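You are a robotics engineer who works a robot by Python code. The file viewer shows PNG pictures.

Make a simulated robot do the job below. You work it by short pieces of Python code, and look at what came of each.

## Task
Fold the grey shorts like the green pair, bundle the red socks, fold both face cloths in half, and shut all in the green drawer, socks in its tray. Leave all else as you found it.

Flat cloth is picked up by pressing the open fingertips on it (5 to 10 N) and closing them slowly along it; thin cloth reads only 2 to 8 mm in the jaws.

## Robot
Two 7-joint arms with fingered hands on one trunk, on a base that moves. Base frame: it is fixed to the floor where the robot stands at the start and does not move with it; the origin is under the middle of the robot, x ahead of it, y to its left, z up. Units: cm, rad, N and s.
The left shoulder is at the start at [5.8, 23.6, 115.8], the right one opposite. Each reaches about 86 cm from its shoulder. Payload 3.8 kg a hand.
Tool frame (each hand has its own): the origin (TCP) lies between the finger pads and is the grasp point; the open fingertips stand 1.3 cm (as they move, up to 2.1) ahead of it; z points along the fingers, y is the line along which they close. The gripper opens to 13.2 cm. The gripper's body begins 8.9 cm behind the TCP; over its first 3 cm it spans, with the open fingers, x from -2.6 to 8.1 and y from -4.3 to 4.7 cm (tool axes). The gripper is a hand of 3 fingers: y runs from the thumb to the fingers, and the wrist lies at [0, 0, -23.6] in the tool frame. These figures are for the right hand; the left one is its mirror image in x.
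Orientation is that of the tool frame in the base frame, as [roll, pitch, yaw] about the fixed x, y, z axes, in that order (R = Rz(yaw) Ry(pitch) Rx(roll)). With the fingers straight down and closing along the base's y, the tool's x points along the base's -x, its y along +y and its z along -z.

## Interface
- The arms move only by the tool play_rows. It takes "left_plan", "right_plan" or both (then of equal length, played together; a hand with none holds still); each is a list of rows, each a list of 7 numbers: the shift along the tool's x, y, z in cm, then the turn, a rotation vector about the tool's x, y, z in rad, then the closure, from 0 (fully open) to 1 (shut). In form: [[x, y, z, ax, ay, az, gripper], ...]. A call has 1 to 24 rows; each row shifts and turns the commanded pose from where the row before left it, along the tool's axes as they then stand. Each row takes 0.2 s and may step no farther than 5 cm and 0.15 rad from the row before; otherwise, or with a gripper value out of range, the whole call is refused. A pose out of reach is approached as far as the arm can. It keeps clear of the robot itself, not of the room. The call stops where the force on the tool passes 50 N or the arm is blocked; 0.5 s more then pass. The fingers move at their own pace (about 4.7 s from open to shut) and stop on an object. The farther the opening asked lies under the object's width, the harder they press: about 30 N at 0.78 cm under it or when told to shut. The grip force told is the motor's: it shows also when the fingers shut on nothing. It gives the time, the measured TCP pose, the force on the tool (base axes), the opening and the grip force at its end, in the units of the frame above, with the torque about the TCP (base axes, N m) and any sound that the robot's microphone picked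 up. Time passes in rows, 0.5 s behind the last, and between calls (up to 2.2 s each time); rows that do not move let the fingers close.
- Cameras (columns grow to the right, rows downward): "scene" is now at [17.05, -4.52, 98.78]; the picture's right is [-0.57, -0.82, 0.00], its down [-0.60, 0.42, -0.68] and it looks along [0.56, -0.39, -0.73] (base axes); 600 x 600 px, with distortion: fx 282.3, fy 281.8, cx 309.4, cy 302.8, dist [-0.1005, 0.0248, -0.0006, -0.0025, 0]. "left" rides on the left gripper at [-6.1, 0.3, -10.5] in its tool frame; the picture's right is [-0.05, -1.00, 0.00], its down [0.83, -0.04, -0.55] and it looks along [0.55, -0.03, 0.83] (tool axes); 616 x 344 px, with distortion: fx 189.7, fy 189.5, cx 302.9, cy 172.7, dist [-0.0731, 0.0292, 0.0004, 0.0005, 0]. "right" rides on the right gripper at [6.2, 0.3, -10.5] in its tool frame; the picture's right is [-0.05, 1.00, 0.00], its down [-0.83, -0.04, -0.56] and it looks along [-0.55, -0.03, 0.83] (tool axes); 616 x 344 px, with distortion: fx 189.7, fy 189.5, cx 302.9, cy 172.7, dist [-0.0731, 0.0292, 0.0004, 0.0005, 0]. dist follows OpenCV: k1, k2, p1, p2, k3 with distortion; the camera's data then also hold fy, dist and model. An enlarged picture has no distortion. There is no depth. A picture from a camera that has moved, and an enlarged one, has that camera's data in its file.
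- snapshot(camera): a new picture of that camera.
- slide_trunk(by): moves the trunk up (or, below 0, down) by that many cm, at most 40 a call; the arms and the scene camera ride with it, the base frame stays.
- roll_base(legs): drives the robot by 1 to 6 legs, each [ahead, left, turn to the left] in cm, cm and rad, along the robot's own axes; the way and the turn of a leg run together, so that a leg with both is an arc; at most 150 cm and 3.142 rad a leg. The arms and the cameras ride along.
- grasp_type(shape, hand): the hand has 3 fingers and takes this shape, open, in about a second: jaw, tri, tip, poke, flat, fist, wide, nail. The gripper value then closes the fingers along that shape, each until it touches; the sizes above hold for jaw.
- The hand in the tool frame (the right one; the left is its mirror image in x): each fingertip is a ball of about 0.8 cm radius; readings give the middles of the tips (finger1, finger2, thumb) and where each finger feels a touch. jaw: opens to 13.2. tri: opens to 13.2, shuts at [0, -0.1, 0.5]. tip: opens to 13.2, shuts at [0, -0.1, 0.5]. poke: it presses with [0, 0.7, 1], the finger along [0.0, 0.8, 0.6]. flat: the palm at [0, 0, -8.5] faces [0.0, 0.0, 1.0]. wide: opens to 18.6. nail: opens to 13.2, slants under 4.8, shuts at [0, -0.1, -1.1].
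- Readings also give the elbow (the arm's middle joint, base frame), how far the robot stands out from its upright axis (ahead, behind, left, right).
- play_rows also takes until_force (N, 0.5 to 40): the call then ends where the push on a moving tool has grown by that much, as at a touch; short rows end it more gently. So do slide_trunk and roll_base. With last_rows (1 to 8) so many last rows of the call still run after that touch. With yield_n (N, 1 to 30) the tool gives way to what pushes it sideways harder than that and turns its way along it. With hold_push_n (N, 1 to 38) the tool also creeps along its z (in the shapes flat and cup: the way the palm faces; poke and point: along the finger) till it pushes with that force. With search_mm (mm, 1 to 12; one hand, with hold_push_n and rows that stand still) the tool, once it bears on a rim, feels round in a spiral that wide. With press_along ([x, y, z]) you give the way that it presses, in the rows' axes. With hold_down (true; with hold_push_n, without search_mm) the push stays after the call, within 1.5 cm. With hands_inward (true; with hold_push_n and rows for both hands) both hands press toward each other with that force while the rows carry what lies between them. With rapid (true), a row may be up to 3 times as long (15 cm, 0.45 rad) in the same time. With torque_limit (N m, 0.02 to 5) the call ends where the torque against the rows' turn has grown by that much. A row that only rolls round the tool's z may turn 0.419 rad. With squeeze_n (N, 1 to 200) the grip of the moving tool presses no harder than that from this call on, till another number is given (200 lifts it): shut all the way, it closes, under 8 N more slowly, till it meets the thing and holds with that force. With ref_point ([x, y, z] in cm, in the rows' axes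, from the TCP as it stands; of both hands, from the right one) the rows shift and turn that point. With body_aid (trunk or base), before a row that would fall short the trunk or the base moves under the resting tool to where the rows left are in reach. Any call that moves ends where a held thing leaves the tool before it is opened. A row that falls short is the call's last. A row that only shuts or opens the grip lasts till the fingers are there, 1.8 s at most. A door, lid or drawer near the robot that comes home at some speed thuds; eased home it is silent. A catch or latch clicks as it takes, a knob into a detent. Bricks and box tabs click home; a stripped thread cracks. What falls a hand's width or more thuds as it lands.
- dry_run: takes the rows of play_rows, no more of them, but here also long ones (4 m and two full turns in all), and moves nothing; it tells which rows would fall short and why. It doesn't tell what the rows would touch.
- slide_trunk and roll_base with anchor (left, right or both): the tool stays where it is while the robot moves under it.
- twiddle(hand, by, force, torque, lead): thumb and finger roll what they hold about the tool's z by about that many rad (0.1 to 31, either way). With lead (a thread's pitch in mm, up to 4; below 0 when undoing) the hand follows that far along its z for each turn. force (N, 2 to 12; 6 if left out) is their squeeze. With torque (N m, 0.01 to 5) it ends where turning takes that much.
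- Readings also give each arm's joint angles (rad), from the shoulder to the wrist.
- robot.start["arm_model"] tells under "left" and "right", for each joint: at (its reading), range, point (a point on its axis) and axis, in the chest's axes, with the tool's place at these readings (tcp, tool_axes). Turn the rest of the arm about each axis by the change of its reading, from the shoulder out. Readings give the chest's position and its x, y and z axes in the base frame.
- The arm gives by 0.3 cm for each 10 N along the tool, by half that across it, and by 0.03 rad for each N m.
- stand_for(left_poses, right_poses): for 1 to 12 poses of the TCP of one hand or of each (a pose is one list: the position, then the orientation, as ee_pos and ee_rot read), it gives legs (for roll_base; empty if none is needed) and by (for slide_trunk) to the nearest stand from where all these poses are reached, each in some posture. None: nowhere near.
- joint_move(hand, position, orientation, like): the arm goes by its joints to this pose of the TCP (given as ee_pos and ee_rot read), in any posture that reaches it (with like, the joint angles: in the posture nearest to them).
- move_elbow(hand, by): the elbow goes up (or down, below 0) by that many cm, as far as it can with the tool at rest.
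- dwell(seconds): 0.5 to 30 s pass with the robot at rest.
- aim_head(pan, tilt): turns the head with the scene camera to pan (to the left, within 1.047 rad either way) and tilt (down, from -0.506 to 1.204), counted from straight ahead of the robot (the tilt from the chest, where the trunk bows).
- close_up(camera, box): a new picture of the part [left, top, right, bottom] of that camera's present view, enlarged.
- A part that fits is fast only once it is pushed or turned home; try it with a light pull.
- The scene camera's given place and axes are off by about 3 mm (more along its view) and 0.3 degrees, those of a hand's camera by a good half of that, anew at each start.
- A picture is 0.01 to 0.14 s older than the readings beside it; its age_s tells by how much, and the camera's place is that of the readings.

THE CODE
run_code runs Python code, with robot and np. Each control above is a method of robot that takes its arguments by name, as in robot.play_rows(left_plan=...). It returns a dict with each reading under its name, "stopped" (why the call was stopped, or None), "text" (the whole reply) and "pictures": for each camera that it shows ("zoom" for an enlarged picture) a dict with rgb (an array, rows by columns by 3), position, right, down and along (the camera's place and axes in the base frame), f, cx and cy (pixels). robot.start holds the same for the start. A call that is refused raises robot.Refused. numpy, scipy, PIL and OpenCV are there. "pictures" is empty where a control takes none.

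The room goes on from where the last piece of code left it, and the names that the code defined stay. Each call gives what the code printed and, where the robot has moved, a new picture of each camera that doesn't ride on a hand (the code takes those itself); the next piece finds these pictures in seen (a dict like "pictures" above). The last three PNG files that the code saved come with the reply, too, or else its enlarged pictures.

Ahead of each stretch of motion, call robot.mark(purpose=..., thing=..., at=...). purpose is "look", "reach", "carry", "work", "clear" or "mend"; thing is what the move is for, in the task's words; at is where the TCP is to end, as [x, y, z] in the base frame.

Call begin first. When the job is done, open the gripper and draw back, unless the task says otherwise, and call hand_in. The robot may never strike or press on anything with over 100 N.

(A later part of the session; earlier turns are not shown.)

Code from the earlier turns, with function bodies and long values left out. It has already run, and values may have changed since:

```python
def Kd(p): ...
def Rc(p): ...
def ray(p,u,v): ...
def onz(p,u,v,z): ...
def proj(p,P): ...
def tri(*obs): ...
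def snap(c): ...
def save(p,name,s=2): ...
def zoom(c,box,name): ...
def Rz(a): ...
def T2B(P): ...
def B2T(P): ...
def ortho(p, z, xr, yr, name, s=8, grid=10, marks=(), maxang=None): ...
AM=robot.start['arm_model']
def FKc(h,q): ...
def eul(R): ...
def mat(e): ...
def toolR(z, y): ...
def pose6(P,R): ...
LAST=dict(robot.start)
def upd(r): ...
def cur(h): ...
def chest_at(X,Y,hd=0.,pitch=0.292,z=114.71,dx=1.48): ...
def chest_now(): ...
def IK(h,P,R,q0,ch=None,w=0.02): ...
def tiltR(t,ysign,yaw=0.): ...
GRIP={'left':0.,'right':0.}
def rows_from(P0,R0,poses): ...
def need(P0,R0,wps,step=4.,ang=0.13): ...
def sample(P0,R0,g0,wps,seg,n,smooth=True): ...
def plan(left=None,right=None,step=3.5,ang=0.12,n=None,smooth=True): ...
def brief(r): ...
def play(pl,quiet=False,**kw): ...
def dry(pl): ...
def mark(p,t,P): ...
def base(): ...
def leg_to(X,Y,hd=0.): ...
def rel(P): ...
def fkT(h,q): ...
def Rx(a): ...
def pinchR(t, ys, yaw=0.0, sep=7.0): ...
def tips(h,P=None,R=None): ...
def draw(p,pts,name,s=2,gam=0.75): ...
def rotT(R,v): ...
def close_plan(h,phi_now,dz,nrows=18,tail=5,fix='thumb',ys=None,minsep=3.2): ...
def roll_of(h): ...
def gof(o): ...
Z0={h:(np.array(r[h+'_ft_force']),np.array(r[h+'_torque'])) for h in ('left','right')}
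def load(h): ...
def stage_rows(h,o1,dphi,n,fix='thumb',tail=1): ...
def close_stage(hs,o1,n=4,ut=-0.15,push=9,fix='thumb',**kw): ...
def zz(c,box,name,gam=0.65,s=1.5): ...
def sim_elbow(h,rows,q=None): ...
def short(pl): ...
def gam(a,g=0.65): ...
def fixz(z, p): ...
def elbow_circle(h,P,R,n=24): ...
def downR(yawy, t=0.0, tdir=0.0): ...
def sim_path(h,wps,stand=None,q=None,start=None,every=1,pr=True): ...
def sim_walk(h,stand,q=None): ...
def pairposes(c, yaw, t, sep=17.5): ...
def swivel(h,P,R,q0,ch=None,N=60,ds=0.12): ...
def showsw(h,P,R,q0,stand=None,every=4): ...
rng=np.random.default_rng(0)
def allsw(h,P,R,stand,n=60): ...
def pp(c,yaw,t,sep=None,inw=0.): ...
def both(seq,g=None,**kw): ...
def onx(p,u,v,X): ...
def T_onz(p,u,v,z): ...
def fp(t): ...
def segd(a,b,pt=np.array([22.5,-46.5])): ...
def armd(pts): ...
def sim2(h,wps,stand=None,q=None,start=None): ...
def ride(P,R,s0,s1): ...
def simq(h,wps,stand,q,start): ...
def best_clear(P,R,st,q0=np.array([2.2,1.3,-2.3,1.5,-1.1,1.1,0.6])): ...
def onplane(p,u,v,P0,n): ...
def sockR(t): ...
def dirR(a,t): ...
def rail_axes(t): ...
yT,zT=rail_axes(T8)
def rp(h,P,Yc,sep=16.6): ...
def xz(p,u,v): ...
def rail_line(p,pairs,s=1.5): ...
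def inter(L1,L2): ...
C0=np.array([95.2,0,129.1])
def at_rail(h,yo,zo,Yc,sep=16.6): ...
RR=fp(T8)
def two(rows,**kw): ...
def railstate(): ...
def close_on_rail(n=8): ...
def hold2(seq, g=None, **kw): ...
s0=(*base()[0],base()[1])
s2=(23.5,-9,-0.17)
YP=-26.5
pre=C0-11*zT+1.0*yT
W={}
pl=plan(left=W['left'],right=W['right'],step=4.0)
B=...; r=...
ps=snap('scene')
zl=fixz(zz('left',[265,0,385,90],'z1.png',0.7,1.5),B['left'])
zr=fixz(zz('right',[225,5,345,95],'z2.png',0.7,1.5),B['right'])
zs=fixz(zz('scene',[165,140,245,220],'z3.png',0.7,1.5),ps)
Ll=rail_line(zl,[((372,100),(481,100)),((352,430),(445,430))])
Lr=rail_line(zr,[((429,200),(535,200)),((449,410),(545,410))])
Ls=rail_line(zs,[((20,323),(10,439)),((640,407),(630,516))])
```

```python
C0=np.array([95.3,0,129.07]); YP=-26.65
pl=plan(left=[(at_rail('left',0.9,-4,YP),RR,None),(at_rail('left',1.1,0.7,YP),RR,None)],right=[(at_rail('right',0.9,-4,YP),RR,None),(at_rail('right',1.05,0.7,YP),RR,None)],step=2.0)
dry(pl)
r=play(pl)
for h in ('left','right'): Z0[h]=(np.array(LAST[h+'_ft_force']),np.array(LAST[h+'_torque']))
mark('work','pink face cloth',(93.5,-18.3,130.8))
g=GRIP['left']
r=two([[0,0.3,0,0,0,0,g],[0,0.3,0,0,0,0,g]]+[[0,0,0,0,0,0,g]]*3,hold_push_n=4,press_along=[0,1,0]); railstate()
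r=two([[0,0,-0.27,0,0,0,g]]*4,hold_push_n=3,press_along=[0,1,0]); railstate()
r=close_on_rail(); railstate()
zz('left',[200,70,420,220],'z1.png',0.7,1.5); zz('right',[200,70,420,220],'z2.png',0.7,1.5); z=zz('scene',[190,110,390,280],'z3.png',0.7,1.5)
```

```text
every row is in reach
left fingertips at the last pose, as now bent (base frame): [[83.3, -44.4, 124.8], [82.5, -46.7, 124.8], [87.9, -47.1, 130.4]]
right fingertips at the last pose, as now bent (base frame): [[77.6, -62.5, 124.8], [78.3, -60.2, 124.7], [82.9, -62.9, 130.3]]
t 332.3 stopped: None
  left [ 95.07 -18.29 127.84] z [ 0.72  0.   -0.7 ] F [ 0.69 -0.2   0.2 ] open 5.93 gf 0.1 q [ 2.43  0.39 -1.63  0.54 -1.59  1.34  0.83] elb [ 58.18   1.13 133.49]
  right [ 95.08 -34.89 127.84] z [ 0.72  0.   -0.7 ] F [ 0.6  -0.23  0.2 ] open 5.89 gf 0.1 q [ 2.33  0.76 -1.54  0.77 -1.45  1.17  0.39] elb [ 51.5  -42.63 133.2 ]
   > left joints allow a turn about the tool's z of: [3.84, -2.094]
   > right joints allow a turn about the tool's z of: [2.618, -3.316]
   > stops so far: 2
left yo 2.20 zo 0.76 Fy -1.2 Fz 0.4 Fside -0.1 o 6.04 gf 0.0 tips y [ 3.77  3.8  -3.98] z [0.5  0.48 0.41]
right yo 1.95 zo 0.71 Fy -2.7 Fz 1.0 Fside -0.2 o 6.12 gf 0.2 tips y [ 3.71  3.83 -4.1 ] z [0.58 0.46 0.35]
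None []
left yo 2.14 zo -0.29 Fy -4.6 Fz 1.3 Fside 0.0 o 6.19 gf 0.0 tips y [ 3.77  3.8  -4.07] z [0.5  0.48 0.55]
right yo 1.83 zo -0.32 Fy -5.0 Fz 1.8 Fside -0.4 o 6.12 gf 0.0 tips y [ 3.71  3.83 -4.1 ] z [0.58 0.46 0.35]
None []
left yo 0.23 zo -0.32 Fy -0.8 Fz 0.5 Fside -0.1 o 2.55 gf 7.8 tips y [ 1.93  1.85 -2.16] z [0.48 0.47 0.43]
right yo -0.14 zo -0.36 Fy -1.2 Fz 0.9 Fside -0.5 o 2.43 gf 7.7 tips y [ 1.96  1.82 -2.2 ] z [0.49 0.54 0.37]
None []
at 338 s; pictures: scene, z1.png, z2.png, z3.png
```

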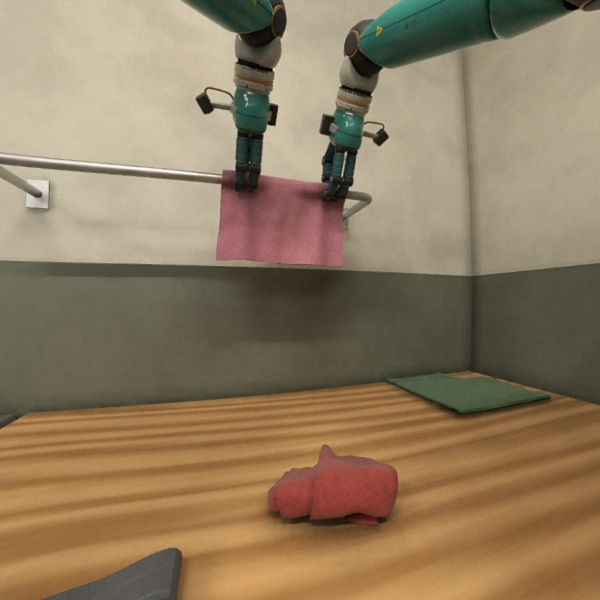

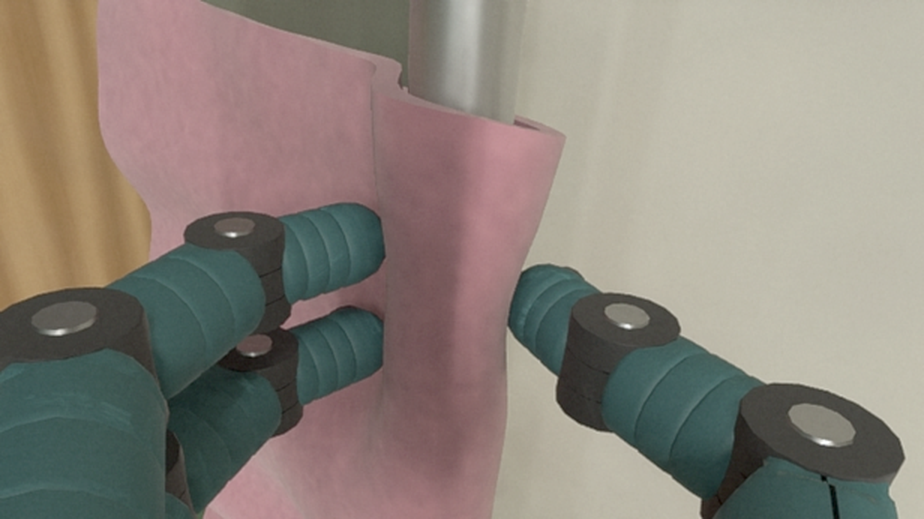

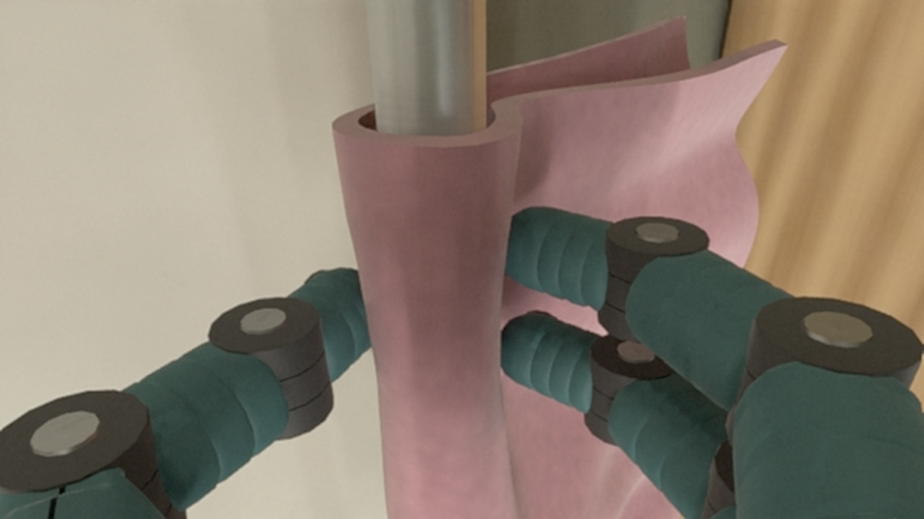

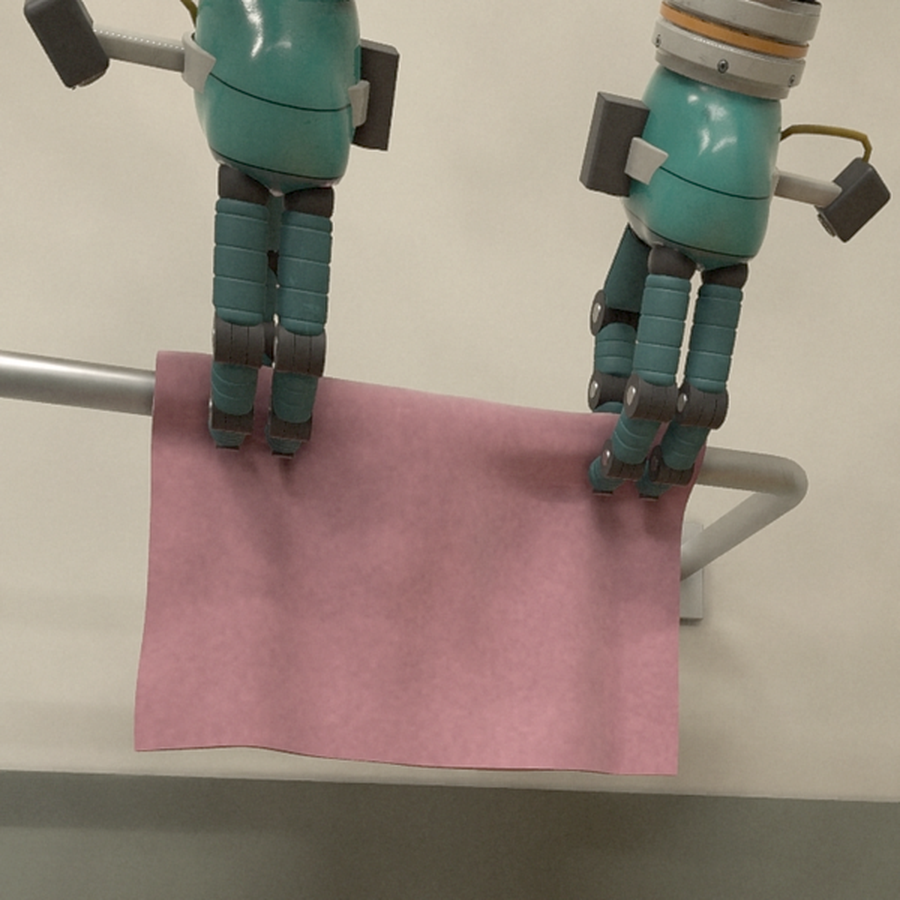

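```python
rows=[[0,0,-0.2,0,0,0,1.0]]*5+[[0,0,-0.12,0,0,0,1.0]]*10+[[0,0,0,0,0,0,1.0]]
r=two(rows,squeeze_n=8); railstate()
zz('left',[200,70,420,220],'z1.png',0.7,1.5); zz('right',[200,70,420,220],'z2.png',0.7,1.5)
ok=all(0.45<LAST[h+'_opening']<1.3 for h in ('left','right'))
if ok:
    s2=(*base()[0],base()[1]); s3=(-4,6,0)
    sep=cur('left')[0][1]-cur('right')[0][1]
    W={}
    for h in ('left','right'):
        W[h]=[(rp(h,(91,0,135),YP,sep),fp(0.85),None),(rp(h,(87,0,139),YP,sep),fp(0.92),None),(*ride(rp(h,(55.5,0,140),2.7,sep),fp(0.95),s3,s2),None)]
    sim2('right',W['right'])
    pl=plan(left=W['left'],right=W['right'],step=1.5); dry(pl)
    r=play(pl,squeeze_n=11)
    z=zz('scene',[150,20,420,280],'z3.png',0.7,1.5)
```

```text
left yo 0.17 zo -2.61 Fy 0.2 Fz 0.1 Fside -0.2 o 0.8 gf 8.2 tips y [ 1.01  0.99 -1.12] z [0.45 0.52 0.38]
right yo -0.15 zo -2.61 Fy 0.3 Fz -0.0 Fside 0.0 o 1.03 gf 8.3 tips y [ 1.13  0.89 -1.02] z [0.38 0.43 0.24]
None []
r [ 91.   -34.95 135.  ] elb [ 49. -44. 136.] rack 13.2 err 0.00 [ 2.44  0.85 -1.52  0.87 -1.46  1.24  0.43]
r [ 87.   -34.95 139.  ] elb [ 45. -47. 138.] rack 12.5 err 0.00 [ 2.52  0.97 -1.51  1.07 -1.49  1.25  0.54]
r [ 80.03 -31.01 140.  ] elb [ 42. -47. 141.] rack 11.9 err 0.00 [ 2.67  1.01 -1.56  1.38 -1.59  1.4   0.95]
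every row is in reach
left fingertips at the last pose, as now bent (base frame): [[74.9, -37.8, 138.9], [73.8, -39.9, 138.9], [75.2, -39.3, 140.6]]
right fingertips at the last pose, as now bent (base frame): [[66.1, -54.6, 138.8], [67.3, -52.5, 139.0], [67.6, -54.0, 140.6]]
t 347.1 stopped: None
  left [ 82.72 -14.51 139.9 ] z [ 0.8  -0.14 -0.58] F [ 0.81 -0.58 -0.1 ] open 0.53 gf 10.8 q [ 2.68  0.82 -1.55  1.26 -1.6   1.41  1.03] elb [ 53.69  14.29 141.88]
  right [ 80.02 -30.92 139.93] z [ 0.81 -0.14 -0.58] F [ 0.78 -0.49  0.1 ] open 0.76 gf 11.0 q [ 2.68  1.01 -1.58  1.4  -1.59  1.38  0.96] elb [ 41.77 -47.07 141.1 ]
   > left joints allow a turn about the tool's z of: [4.014, -1.92]
   > right joints allow a turn about the tool's z of: [1.92, -3.84]
   > stops so far: 2
at 347 s; pictures: scene, z1.png, z2.png, z3.png
```

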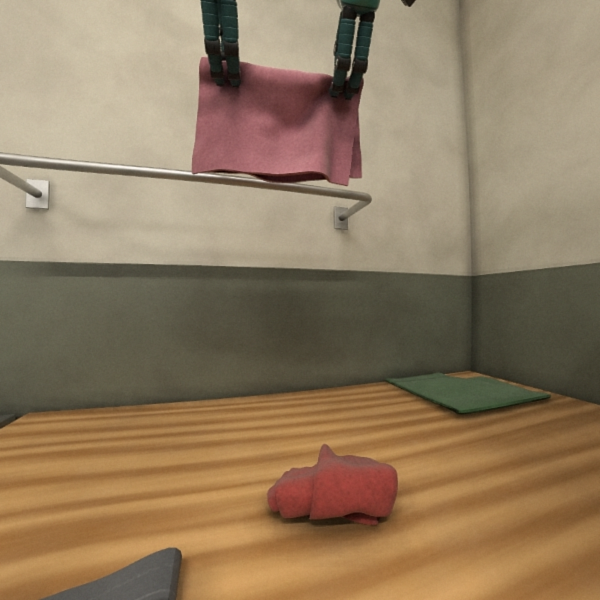

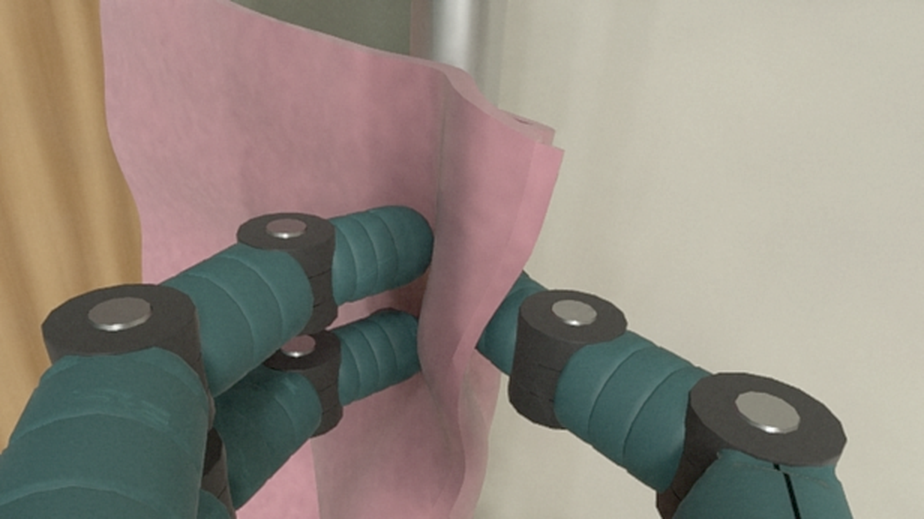

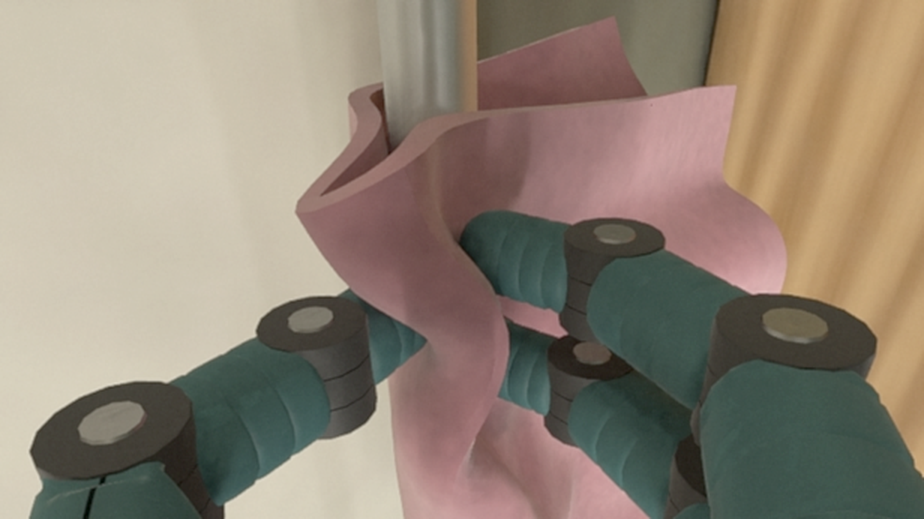

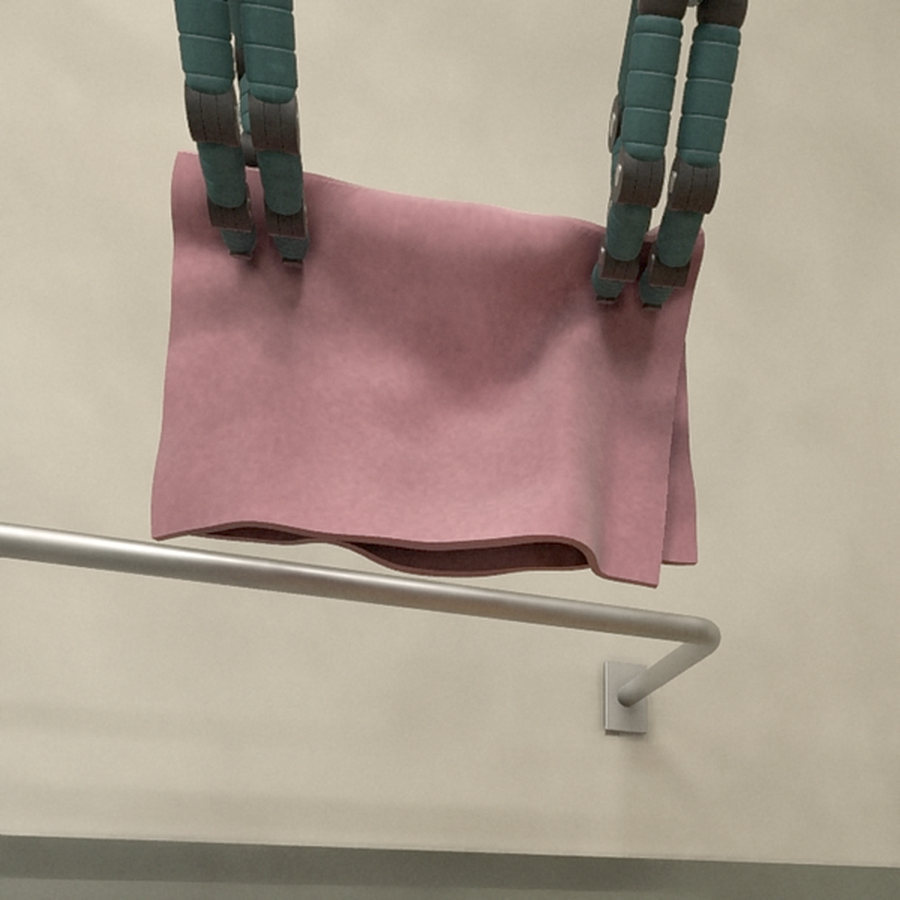

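```python
mark('carry','pink face cloth',(41.5,11,89.8))
r=upd(robot.roll_base(legs=[leg_to(-4.5,6,0)])); brief(r); print(base())
r=upd(robot.aim_head(pan=-0.1,tilt=0.35))
seq=[(57,2.9,125,0.85),(58,2.9,109,0.75),(57.8,2.9,104,0.75)]
pl=hold2(seq,step=3.5); dry(pl)
e=sim_elbow('right',pl['right_plan']); print(np.round(e[::3],2))
r=play(pl)
z=zz('scene',[130,100,430,380],'z3.png',0.6,1.5)
```

```text
t 350.1 stopped: None
  left [ 55.62  11.01 139.89] z [ 0.81  0.   -0.58] F [ 0.85 -0.36 -0.4 ] open 0.53 gf 11.3 q [ 2.68  0.82 -1.55  1.26 -1.6   1.42  1.03] elb [ 22.1   34.49 141.81]
  right [ 55.67  -5.62 139.87] z [ 0.82  0.   -0.58] F [ 0.54 -0.04  0.2 ] open 0.76 gf 11.3 q [ 2.68  1.01 -1.58  1.39 -1.59  1.38  0.96] elb [ 20.68 -27.87 141.09]
   > stops so far: 2
(array([-3.85,  6.2 ]), 0.0010000000000000009)
every row is in reach
left fingertips at the last pose, as now bent (base frame): [[58.5, -5.5, 103.1], [57.9, -7.8, 103.1], [59.4, -7.1, 104.5]]
right fingertips at the last pose, as now bent (base frame): [[52.7, -23.6, 103.0], [53.6, -21.4, 103.1], [54.4, -22.9, 104.4]]
[[ 21.18 -28.65 140.24   2.64   1.04  -1.6    1.47  -1.6    1.36   1.01   0.  ]
 [ 22.92 -30.26 137.63   2.53   1.07  -1.65   1.66  -1.67   1.27   1.16   0.  ]
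 [ 25.04 -30.85 134.71   2.4    1.07  -1.71   1.77  -1.77   1.17   1.3    0.  ]
 [ 27.41 -30.72 131.21   2.26   1.03  -1.77   1.84  -1.92   1.09   1.44   0.  ]]
t 354.9 stopped: None
  left [ 57.89  11.22 103.94] z [ 0.68  0.   -0.73] F [ 0.94 -0.33 -0.4 ] open 0.53 gf 11.1 q [ 2.23  0.82 -1.76  1.76 -1.97  1.12  1.58] elb [ 30.47  37.57 129.79]
  right [ 57.87  -5.43 103.95] z [ 0.68 -0.   -0.73] F [ 0.41  0.03 -0.1 ] open 0.76 gf 10.7 q [ 2.21  1.02 -1.8   1.87 -2.    1.06  1.51] elb [ 28.18 -30.7  129.81]
   > left joints allow a turn about the tool's z of: [4.712, -2.094]
   > right joints allow a turn about the tool's z of: [1.571, -4.712]
   > stops so far: 2
at 355 s; pictures: scene, z3.png
```

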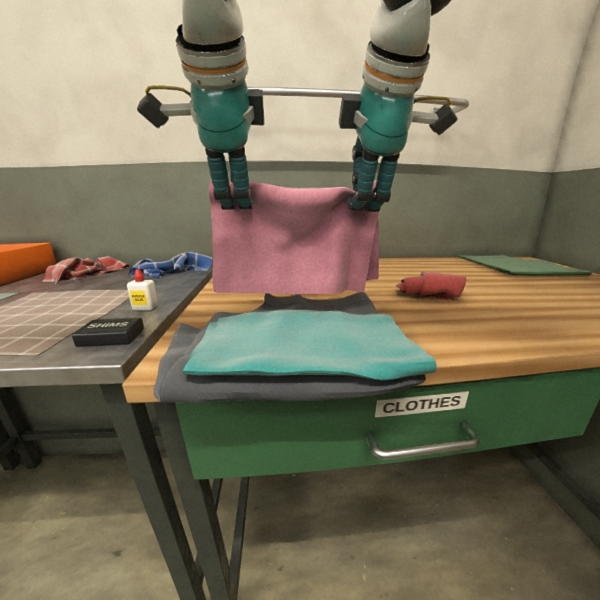

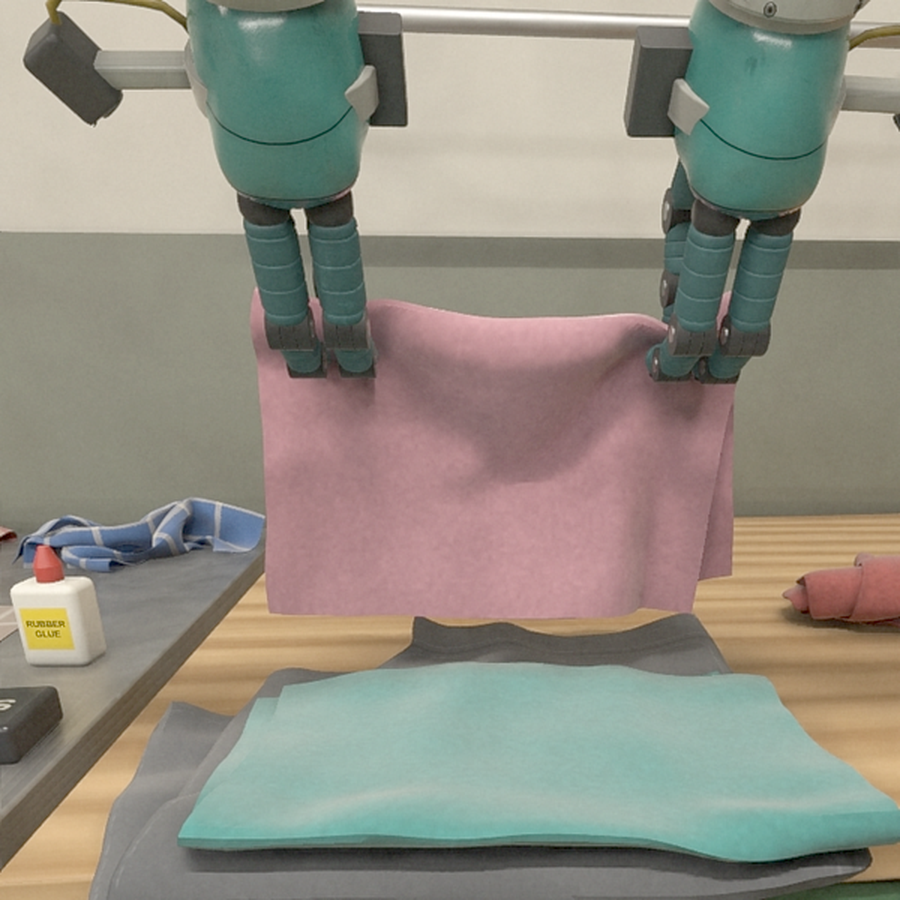

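```python
seq=[(55,2.9,101.8,0.8),(49,2.9,96.2,0.87),(44,2.9,91.8,0.91),(41.6,2.9,89.9,0.92)]
pl=hold2(seq,step=1.5,ds=0.4); dry(pl)
r=play(pl)
z=zz('scene',[130,230,450,480],'z2.png',0.6,1.2)
if not r['stopped']:
    mark('clear','pink face cloth',(39,11,100))
    pl=hold2([(40.9,2.9,91.0,0.86)],g=gof(3.8),n=6,smooth=False)
    r=play(pl,quiet=True)
    pl=hold2([(39.3,2.9,91.1,0.7),(38.8,2.9,93.5,0.56),(39.0,2.9,98,0.5)],g=gof(6),step=1.5); dry(pl)
    r=play(pl)
    pr_=snap('right'); save(gam(pr_['rgb']),'r.png'); pl_=snap('left'); save(gam(pl_['rgb']),'l.png')
```

```text
every row is in reach
left fingertips at the last pose, as now bent (base frame): [[43.2, -0.5, 89.0], [42.5, -2.8, 89.0], [43.8, -2.0, 90.7]]
right fingertips at the last pose, as now bent (base frame): [[37.3, -18.9, 88.8], [38.2, -16.7, 89.0], [38.6, -18.1, 90.5]]
t 359.2 stopped: None
  left [41.45 11.36 89.99] z [ 0.79  0.   -0.61] F [ 1.13 -0.59 -0.5 ] open 0.49 gf 11.3 q [ 2.    0.62 -1.94  2.32 -2.57  1.6   2.37] elb [ 33.8   33.36 121.3 ]
  right [41.7  -5.6  89.91] z [ 0.8  -0.   -0.61] F [0.73 0.02 0.3 ] open 0.76 gf 10.9 q [ 1.9   0.88 -1.96  2.45 -2.75  1.58  2.25] elb [ 31.76 -29.36 120.01]
   > left joints allow a turn about the tool's z of: [6.283, -1.222]
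   > right joints allow a turn about the tool's z of: [1.047, -5.934]
   > stops so far: 2
every row is in reach
left fingertips at the last pose, as now bent (base frame): [[39.0, 0.9, 96.2], [38.3, -1.4, 96.2], [43.2, -1.7, 98.9]]
right fingertips at the last pose, as now bent (base frame): [[33.1, -17.6, 96.3], [33.8, -15.3, 96.3], [38.0, -17.9, 99.0]]
t 363.1 stopped: None
  left [38.95 11.39 97.91] z [ 0.48 -0.   -0.88] F [ 0.94 -0.33  0.2 ] open 5.97 gf 0.1 q [ 2.19  0.87 -1.68  2.27 -1.85  1.3   1.92] elb [ 29.87  39.16 129.81]
  right [39.02 -5.6  97.99] z [ 0.48  0.   -0.88] F [0.16 0.16 0.  ] open 5.97 gf 0.1 q [ 2.18  1.11 -1.74  2.39 -1.89  1.24  1.82] elb [ 26.52 -33.36 129.89]
   > left joints allow a turn about the tool's z of: [5.061, -1.396]
   > right joints allow a turn about the tool's z of: [1.222, -5.061]
   > stops so far: 2
at 363 s; pictures: scene, z2.png, r.png, l.png
```

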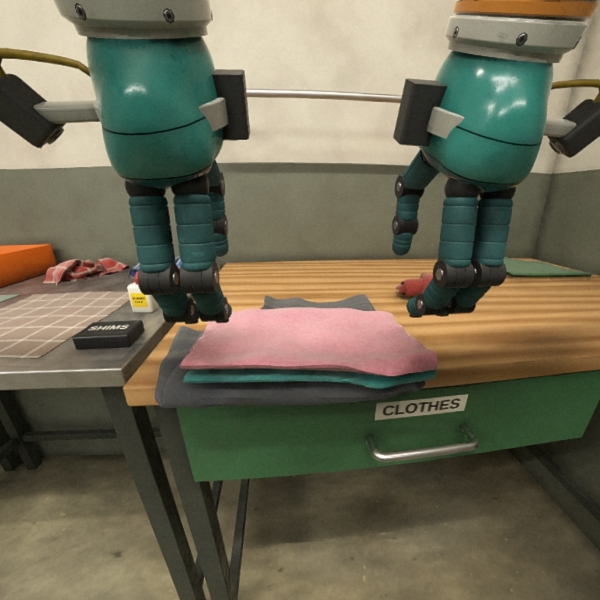

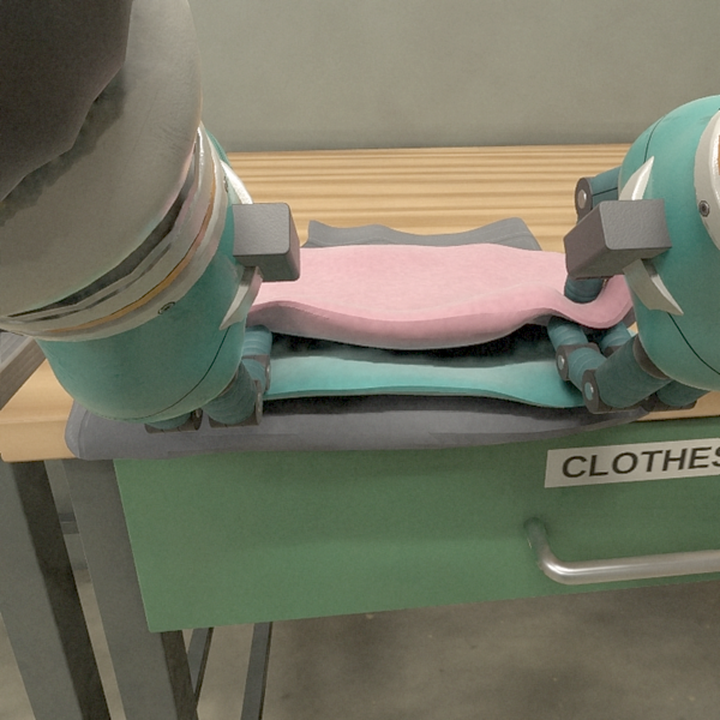

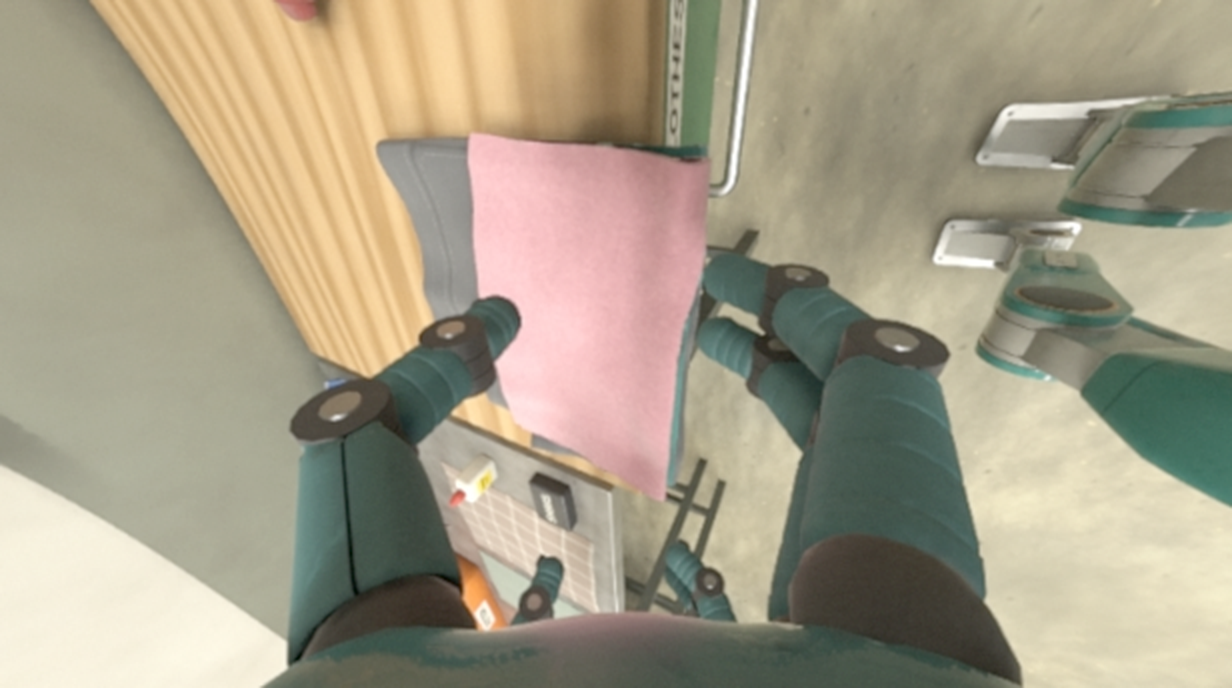

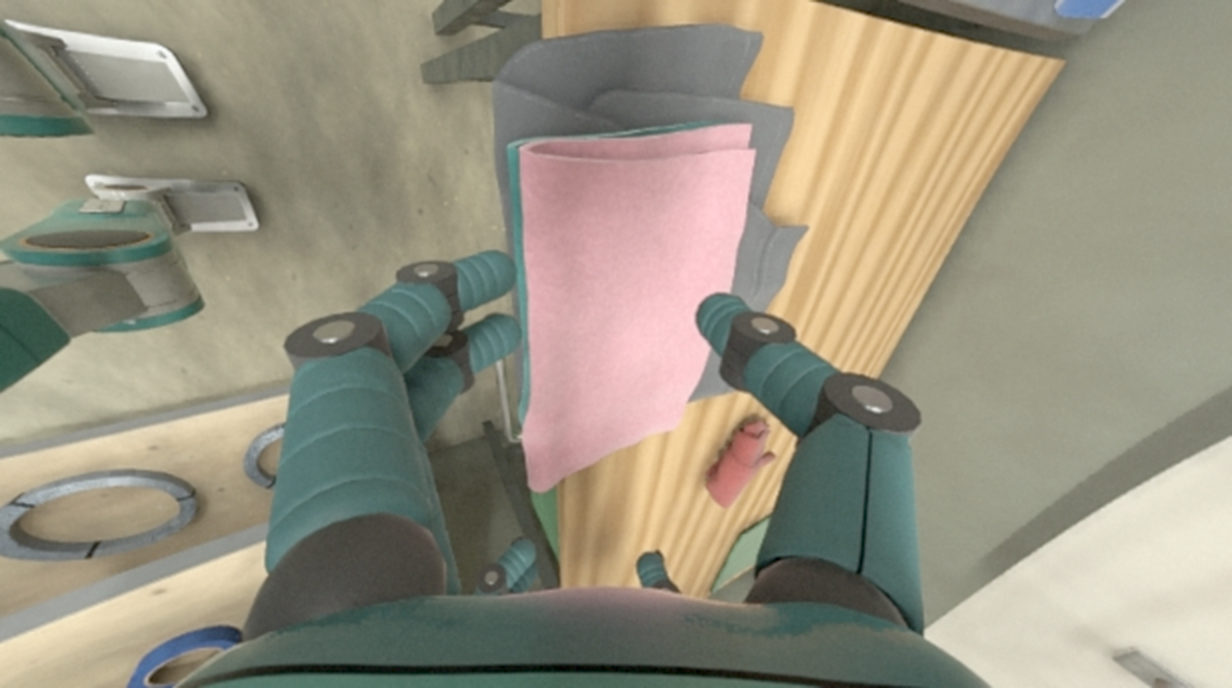

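```python
ps=snap('scene'); PL,PR=pl_,pr_
zs=fixz(zz('scene',[140,290,490,490],'z1.png',0.6,1.8),ps)
zr=fixz(zz('right',[300,0,400,110],'z2.png',0.6,1.5),PR)
zl=fixz(zz('left',[215,40,335,260],'z3.png',0.6,1.5),PL)
```

```text
at 363 s; pictures: z1.png, z2.png, z3.png
```

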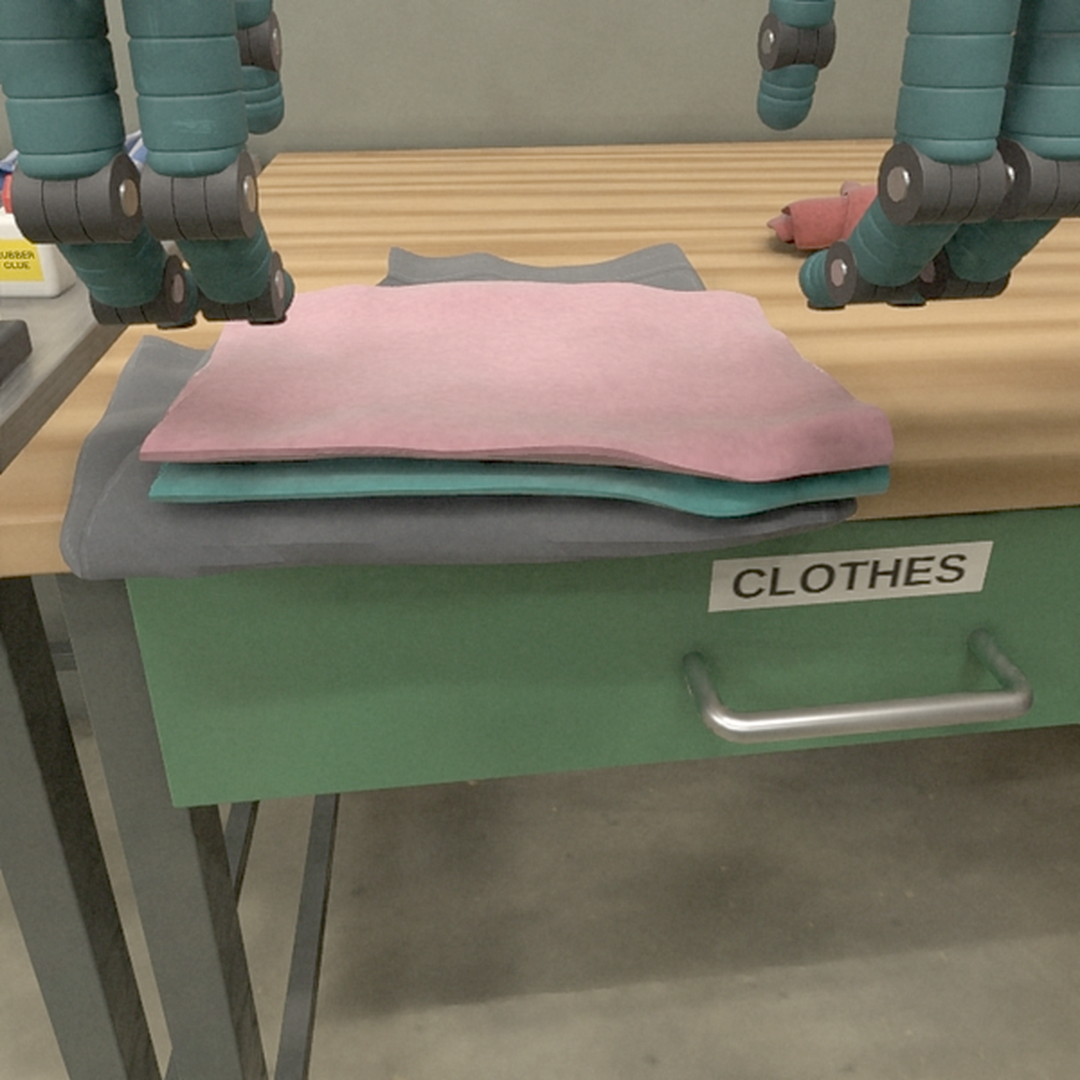

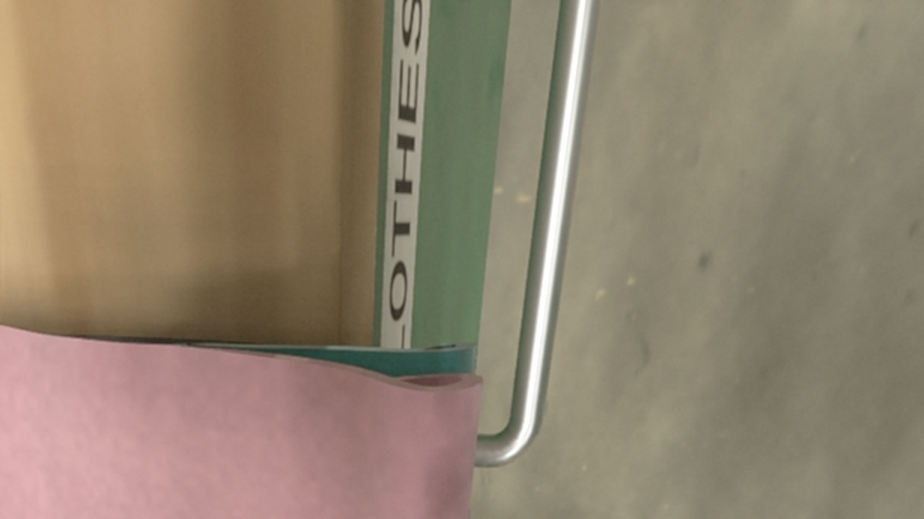

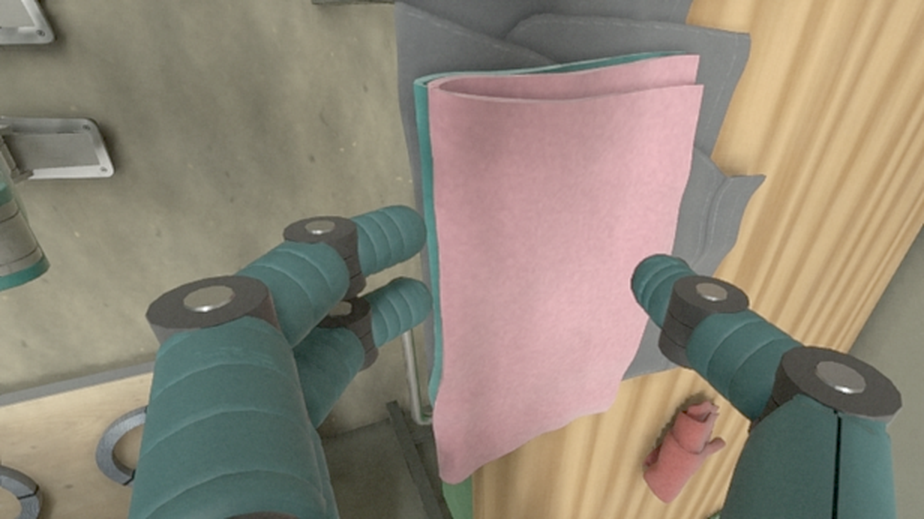

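```python
def t2(*obs):
    X,e=tri(*obs); return B2T(X),e
S=1.8
print('pink L',t2((zs,141/S,455/S),(zl,429/1.5,85/1.5)))
print('teal L',t2((zs,150/S,492/S),(zl,415/1.5,82/1.5)))
print('pink R',t2((zs,892/S,455/S),(zr,482/1.5,377/1.5)))
print('teal R',t2((zs,889/S,485/S),(zr,476/1.5,346/1.5)))
Lh=rail_line(zr,[((554,60),(590,60)),((519,350),(552,350))]); Lhs=rail_line(zs,[((800,708),(800,738)),((950,697),(950,724))],s=S)
print('handle',inter(Lh,Lhs))
Hc=inter(Lh,Lhs)[0]
print('handle ends',onx(zs,715/S,722/S,Hc[0]),onx(zs,1025/S,700/S,Hc[0]))
# drawer front: bottom edge seen from both
L1=(xz(zr,505/1.5,60/1.5)[0],xz(zr,505/1.5,60/1.5)[1],0); L2=(xz(zs,800/S,750/S)[0],xz(zs,800/S,750/S)[1],0); print('front bottom',inter(L1,L2)[0])
L1=(xz(zr,383/1.5,60/1.5)[0],xz(zr,383/1.5,60/1.5)[1],0); L2=(xz(zs,950/S,514/S)[0],xz(zs,950/S,514/S)[1],0); print('table lower edge',inter(L1,L2)[0])
for u,v in [(100,578),(300,570),(500,562),(700,552),(850,520)]: print('shorts low',onx(zs,u/S,v/S,40.3))
for u,v in [(300,445),(500,440),(750,460)]: print('pink top',onx(zs,u/S,v/S,40.6))
print('front corners',onx(zs,175/S,806/S,43.6),onx(ps,583,437,43.6))
print('knee',onplane(PR,980/2,352/2,(0,6.2+12,0),(0,1,0)),onplane(PL,202/2,305/2,(0,6.2-12,0),(0,1,0)),'toe',T_onz(PR,935/2,260/2,1),T_onz(PL,258/2,225/2,1))
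```

```text
pink L (array([39.39, 15.36, 88.86]), [0.03, 0.03])
teal L (array([39.27, 15.29, 87.51]), [0.07, 0.07])
pink R (array([38.35, -9.33, 88.15]), [0.24, 0.24])
teal R (array([38.92, -9.75, 86.55]), [0.29, 0.29])
handle (array([40.59, 73.13]), array([0.53, 0.53]), array([34.6 , 38.98]))
handle ends [40.59 -5.37 73.64] [ 40.59 -19.46  73.33]
front bottom [44.29 66.74]
table lower edge [43.54 81.18]
shorts low [40.3  17.86 83.41]
shorts low [40.3  10.97 83.19]
shorts low [40.3   3.72 82.95]
shorts low [40.3  -3.9  82.79]
shorts low [40.3  -9.7  83.82]
pink top [40.6  10.56 88.2 ]
pink top [40.6   3.66 87.97]
pink top [40.6  -5.59 86.56]
front corners [43.6  18.47 67.72] [ 43.6  -43.3   67.77]
knee [ 9.97 18.2  49.32] [ 9.67 -5.8  48.01] toe [ 6.61 22.16  1.  ] [ 6.52 -8.2   1.  ]
at 363 s; pictures: none, as the robot has not moved
```

```python
def fam(h,P,R,stand,n=40,branch=None):
    ch=chest_at(*stand); rg=np.array(AM[h]['range']); out=[]
    for k in range(n):
        q0=rg[:,0]+(rg[:,1]-rg[:,0])*rng.random(7)
        q,e,pts=IK(h,np.array(P,float),R,q0,ch,w=0.002)
        if e<0.05: out.append(np.r_[pts[3],q,armd(pts)])
    if not out: print('   none'); return
    out=np.array(out); out=out[np.lexsort((out[:,2],out[:,8]>0))]; last=None
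    for o in out:
        if last is None or np.linalg.norm(o[3:10]-last[3:10])>0.9: print('   ',np.round(o[:3],0),np.round(o[3:10],2),'rack %.0f'%o[10]); last=o
for nm,h,P,R,st in [('handle shut','right',(40,-12.4,73.5),fp(1.1),(-33,4,0)),('handle open','right',(5,-12.4,73.5),fp(1.1),(-33,4,0)),
   ('pile','right',(42.2,-5.6,86),fp(1.2),(-13,4,0)),('pile','left',(42.2,11,86),fp(1.2),(-13,4,0)),
   ('in','right',(20,-8,73),fp(0.45),(-13,4,0)),('in','left',(20,8,73),fp(0.45),(-13,4,0)),('in far right','right',(20,-32,73),fp(0.45),(-13,-3,0))]:
    print(nm,h); fam(h,P,R,st)
```

```text
handle shut right
    [-10. -17.  87.] [ 0.82  0.02  0.08  1.08 -0.3  -0.49 -2.8 ] rack 27
    [-11. -11.  88.] [ 0.87 -0.19  0.48  1.08 -0.21 -0.43  2.97] rack 27
    [ -6. -27.  91.] [ 0.93  0.42 -0.68  1.09 -0.27 -0.63 -1.96] rack 20
    [  1. -29. 101.] [ 1.32  0.62 -1.57  1.1  -0.11 -0.73 -1.2 ] rack 18
    [ -0.  -4. 105.] [ 1.74 -0.24  2.54  1.09  0.34 -0.55  0.77] rack 27
    [  3. -26. 106.] [ 1.53  0.57 -1.99  1.1  -0.02 -0.75 -0.86] rack 21
    [-10. -19.  87.] [ 0.82  0.1  -0.07  1.08  2.83  0.52  0.52] rack 27
handle open right
    [-45. -18.  86.] [-0.3  -0.01 -0.33  2.17 -0.48 -0.55 -2.77] rack 27
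    [-34. -36.  86.] [ 0.04  0.59 -0.78  2.19 -0.79 -1.03 -1.92] rack 10
    [-45.  -8.  89.] [-0.39 -0.37 -0.15  2.17  0.07 -0.46  2.69] rack 27
    [-20. -41.  91.] [ 0.5   0.86 -1.3   2.21 -0.72 -1.41 -1.49] rack 5
    [ -6. -37.  98.] [ 1.08  0.83 -1.95  2.21 -0.51 -1.75 -1.03] rack 9
    [  3. -25. 104.] [ 1.53  0.49 -2.46  2.19 -0.11 -1.93 -0.44] rack 22
    [-44. -24.  85.] [-0.23  0.16 -0.43  2.18  2.5   0.65  0.66] rack 23
    [-31. -38.  87.] [ 0.15  0.68 -0.9   2.2   2.36  1.14  1.35] rack 8
    [ -5. -37.  98.] [ 1.11  0.81 -1.98  2.21  2.65  1.76  2.14] rack 10
pile right
    [ -4. -18.  82.] [ 0.38 -0.   -0.35  2.03 -0.51 -1.01 -2.66] rack 27
    [  9. -33.  90.] [ 0.75  0.58 -0.87  2.05 -0.39 -1.35 -1.92] rack 14
    [ 18. -35. 101.] [ 1.2   0.79 -1.39  2.06 -0.21 -1.51 -1.42] rack 12
    [ 25. -25. 117.] [ 1.88  0.64 -2.18  2.05  0.12 -1.54 -0.7 ] rack 22
    [ -5. -17.  82.] [ 0.36 -0.04 -0.33  2.03  2.63  0.99  0.43] rack 27
    [  6. -31.  88.] [ 0.68  0.51 -0.78  2.05  2.72  1.31  1.11] rack 15
    [ 24. -14. 123.] [ 2.16  0.35 -2.52  2.04 -2.83  1.45  2.87] rack 28
pile left
    [-5. 21. 83.] [ 0.35 -0.19 -0.33  1.97 -0.6  -0.94 -2.76] rack 57
    [ 5. 35. 85.] [ 0.63  0.32 -0.71  1.99 -0.51 -1.28 -2.17] rack 57
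    [18. 40. 99.] [ 1.19  0.68 -1.35  2.01 -0.22 -1.55 -1.48] rack 57
    [ 25.  30. 117.] [ 1.91  0.53 -2.17  2.    0.2  -1.55 -0.68] rack 58
    [-7. 18. 84.] [ 0.31 -0.3  -0.26  1.97  2.55  0.86  0.25] rack 58
    [15. 40. 94.] [ 1.01  0.63 -1.15  2.    2.83  1.5   1.47] rack 57
    [ 25.  25. 120.] [ 2.06  0.41 -2.34  1.99 -2.83  1.5   2.67] rack 57
in right
    [-10. -27.  82.] [ 0.18  0.28 -0.61  2.33 -0.14 -1.73 -2.47] rack 20
    [  4. -37.  89.] [ 0.61  0.7  -1.03  2.35  0.17 -1.73 -1.81] rack 10
    [ 16. -37. 100.] [ 1.14  0.85 -1.58  2.36  0.36 -1.58 -1.27] rack 10
    [ 25. -23. 115.] [ 1.86  0.56 -2.31  2.35  0.46 -1.24 -0.53] rack 24
    [-16. -18.  82.] [ 0.02 -0.02 -0.45  2.32  2.83  1.65  0.31] rack 27
    [ 12. -38.  96.] [ 0.95  0.83 -1.39  2.36 -2.83  1.64  1.7 ] rack 9
in left
    [ 1. 34. 84.] [ 0.52  0.3  -0.96  2.18 -0.07 -1.86 -2.03] rack 54
    [-18.  16.  86.] [-0.09 -0.37 -0.56  2.15 -0.63 -1.51 -2.94] rack 54
    [11. 38. 90.] [ 0.89  0.49 -1.27  2.19  0.24 -1.82 -1.56] rack 54
    [ 22.  33. 103.] [ 1.46  0.52 -1.78  2.2   0.56 -1.57 -0.97] rack 54
    [-9. 28. 82.] [ 0.24  0.04 -0.74  2.17  2.79  1.77  0.68] rack 55
    [14. 38. 92.] [ 0.98  0.52 -1.36  2.2  -2.83  1.79  1.69] rack 54
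    [ 23.  33. 105.] [ 1.51  0.51 -1.83  2.19 -2.56  1.53  2.22] rack 54
    [ 15.   5. 124.] [ 2.44 -0.24 -2.54  2.16 -2.56  0.71 -2.86] rack 51
in far right right
    [-13. -16.  84.] [ 0.08 -0.37  0.44  2.4  -0.01 -1.65  2.59] rack 15
    [-16. -47.  89.] [-0.05  0.67 -0.15  2.39  0.34 -1.44 -2.58] rack 0
    [ -4. -57. 103.] [ 0.32  1.31 -0.78  2.41  0.36 -1.17 -1.85] rack 0
    [  5. -56. 111.] [ 1.02  1.46 -1.63  2.43  0.23 -1.05 -1.41] rack 0
    [-17. -43.  87.] [-0.07  0.53 -0.08  2.39 -2.83  1.49  0.42] rack 3
    [ -4. -57. 104.] [ 0.34  1.32 -0.8   2.42 -2.79  1.17  1.31] rack 0
at 363 s; pictures: none, as the robot has not moved
```

```python
HB=np.array([40.6,-12.4,73.2]); TH_=1.25; RH=fp(TH_); yH,zH=rail_axes(TH_)
sD=(-33,10,0)
preH=HB-7*zH
qh,e,pts=IK('right',preH,RH,np.array([0.85,0.3,-0.5,1.4,-0.3,-0.6,-2.1]),chest_at(*sD)); print(qh,e,pts[3])
q=sim2('right',[(HB+0.4*zH,RH),(HB+0.4*zH-[15,0,0],RH),(HB+0.4*zH-[35,0,0],RH),(HB+0.4*zH-[40,0,0],RH)],stand=sD,q=qh,start=(preH,RH))
# joint path check
q0=np.array(LAST['right_joint angles']); c,C=chest_at(*sD)
for s in np.linspace(0,1,7):
    p,Rr,pts,_=FKc('right',q0+(qh-q0)*s); pts=B2T(pts@C.T+c); print(np.round(B2T(C@p+c)),np.round(pts[3]),'%.0f'%armd(pts),B2T(C@Rr[:,2]))
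```

```text
[ 0.6   0.44 -0.4   1.43 -0.47 -0.54 -2.08] 0.0011894158799889882 [-15.58 -24.5   86.39]
r [ 40.98 -12.4   73.07] elb [ -9. -20.  88.] rack 23.3 err 0.00 [ 0.81  0.32 -0.32  0.98 -0.63 -0.32 -1.98]
r [ 25.98 -12.4   73.07] elb [-23. -25.  84.] rack 21.3 err 0.00 [ 0.36  0.42 -0.38  1.64 -0.59 -0.55 -2.06]
r [  5.98 -12.4   73.07] elb [-43. -24.  87.] rack 20.6 err 0.00 [-0.23  0.37 -0.38  2.08 -0.93 -0.47 -1.98]
r [  0.98 -12.4   73.07] elb [-48. -22.  89.] rack 23.1 err 0.00 [-0.4   0.3  -0.35  2.13 -1.1  -0.36 -1.9 ]
[10. -2. 97.] [ -2. -29. 129.] 17 [ 0.46  0.   -0.89]
[ 5. 10. 94.] [  1. -28. 123.] 18 [ 0.12  0.38 -0.92]
[ 4. 20. 97.] [  2. -27. 115.] 19 [-0.1   0.76 -0.64]
[ 10.  25. 104.] [  1. -27. 106.] 20 [-0.01  0.98 -0.19]
[ 23.  21. 106.] [ -2. -26.  98.] 20 [0.4  0.9  0.16]
[34.  6. 96.] [ -8. -25.  92.] 21 [0.85 0.51 0.11]
[ 34. -12.  75.] [-16. -25.  86.] 22 [ 0.95  0.   -0.32]
at 363 s; pictures: none, as the robot has not moved
```

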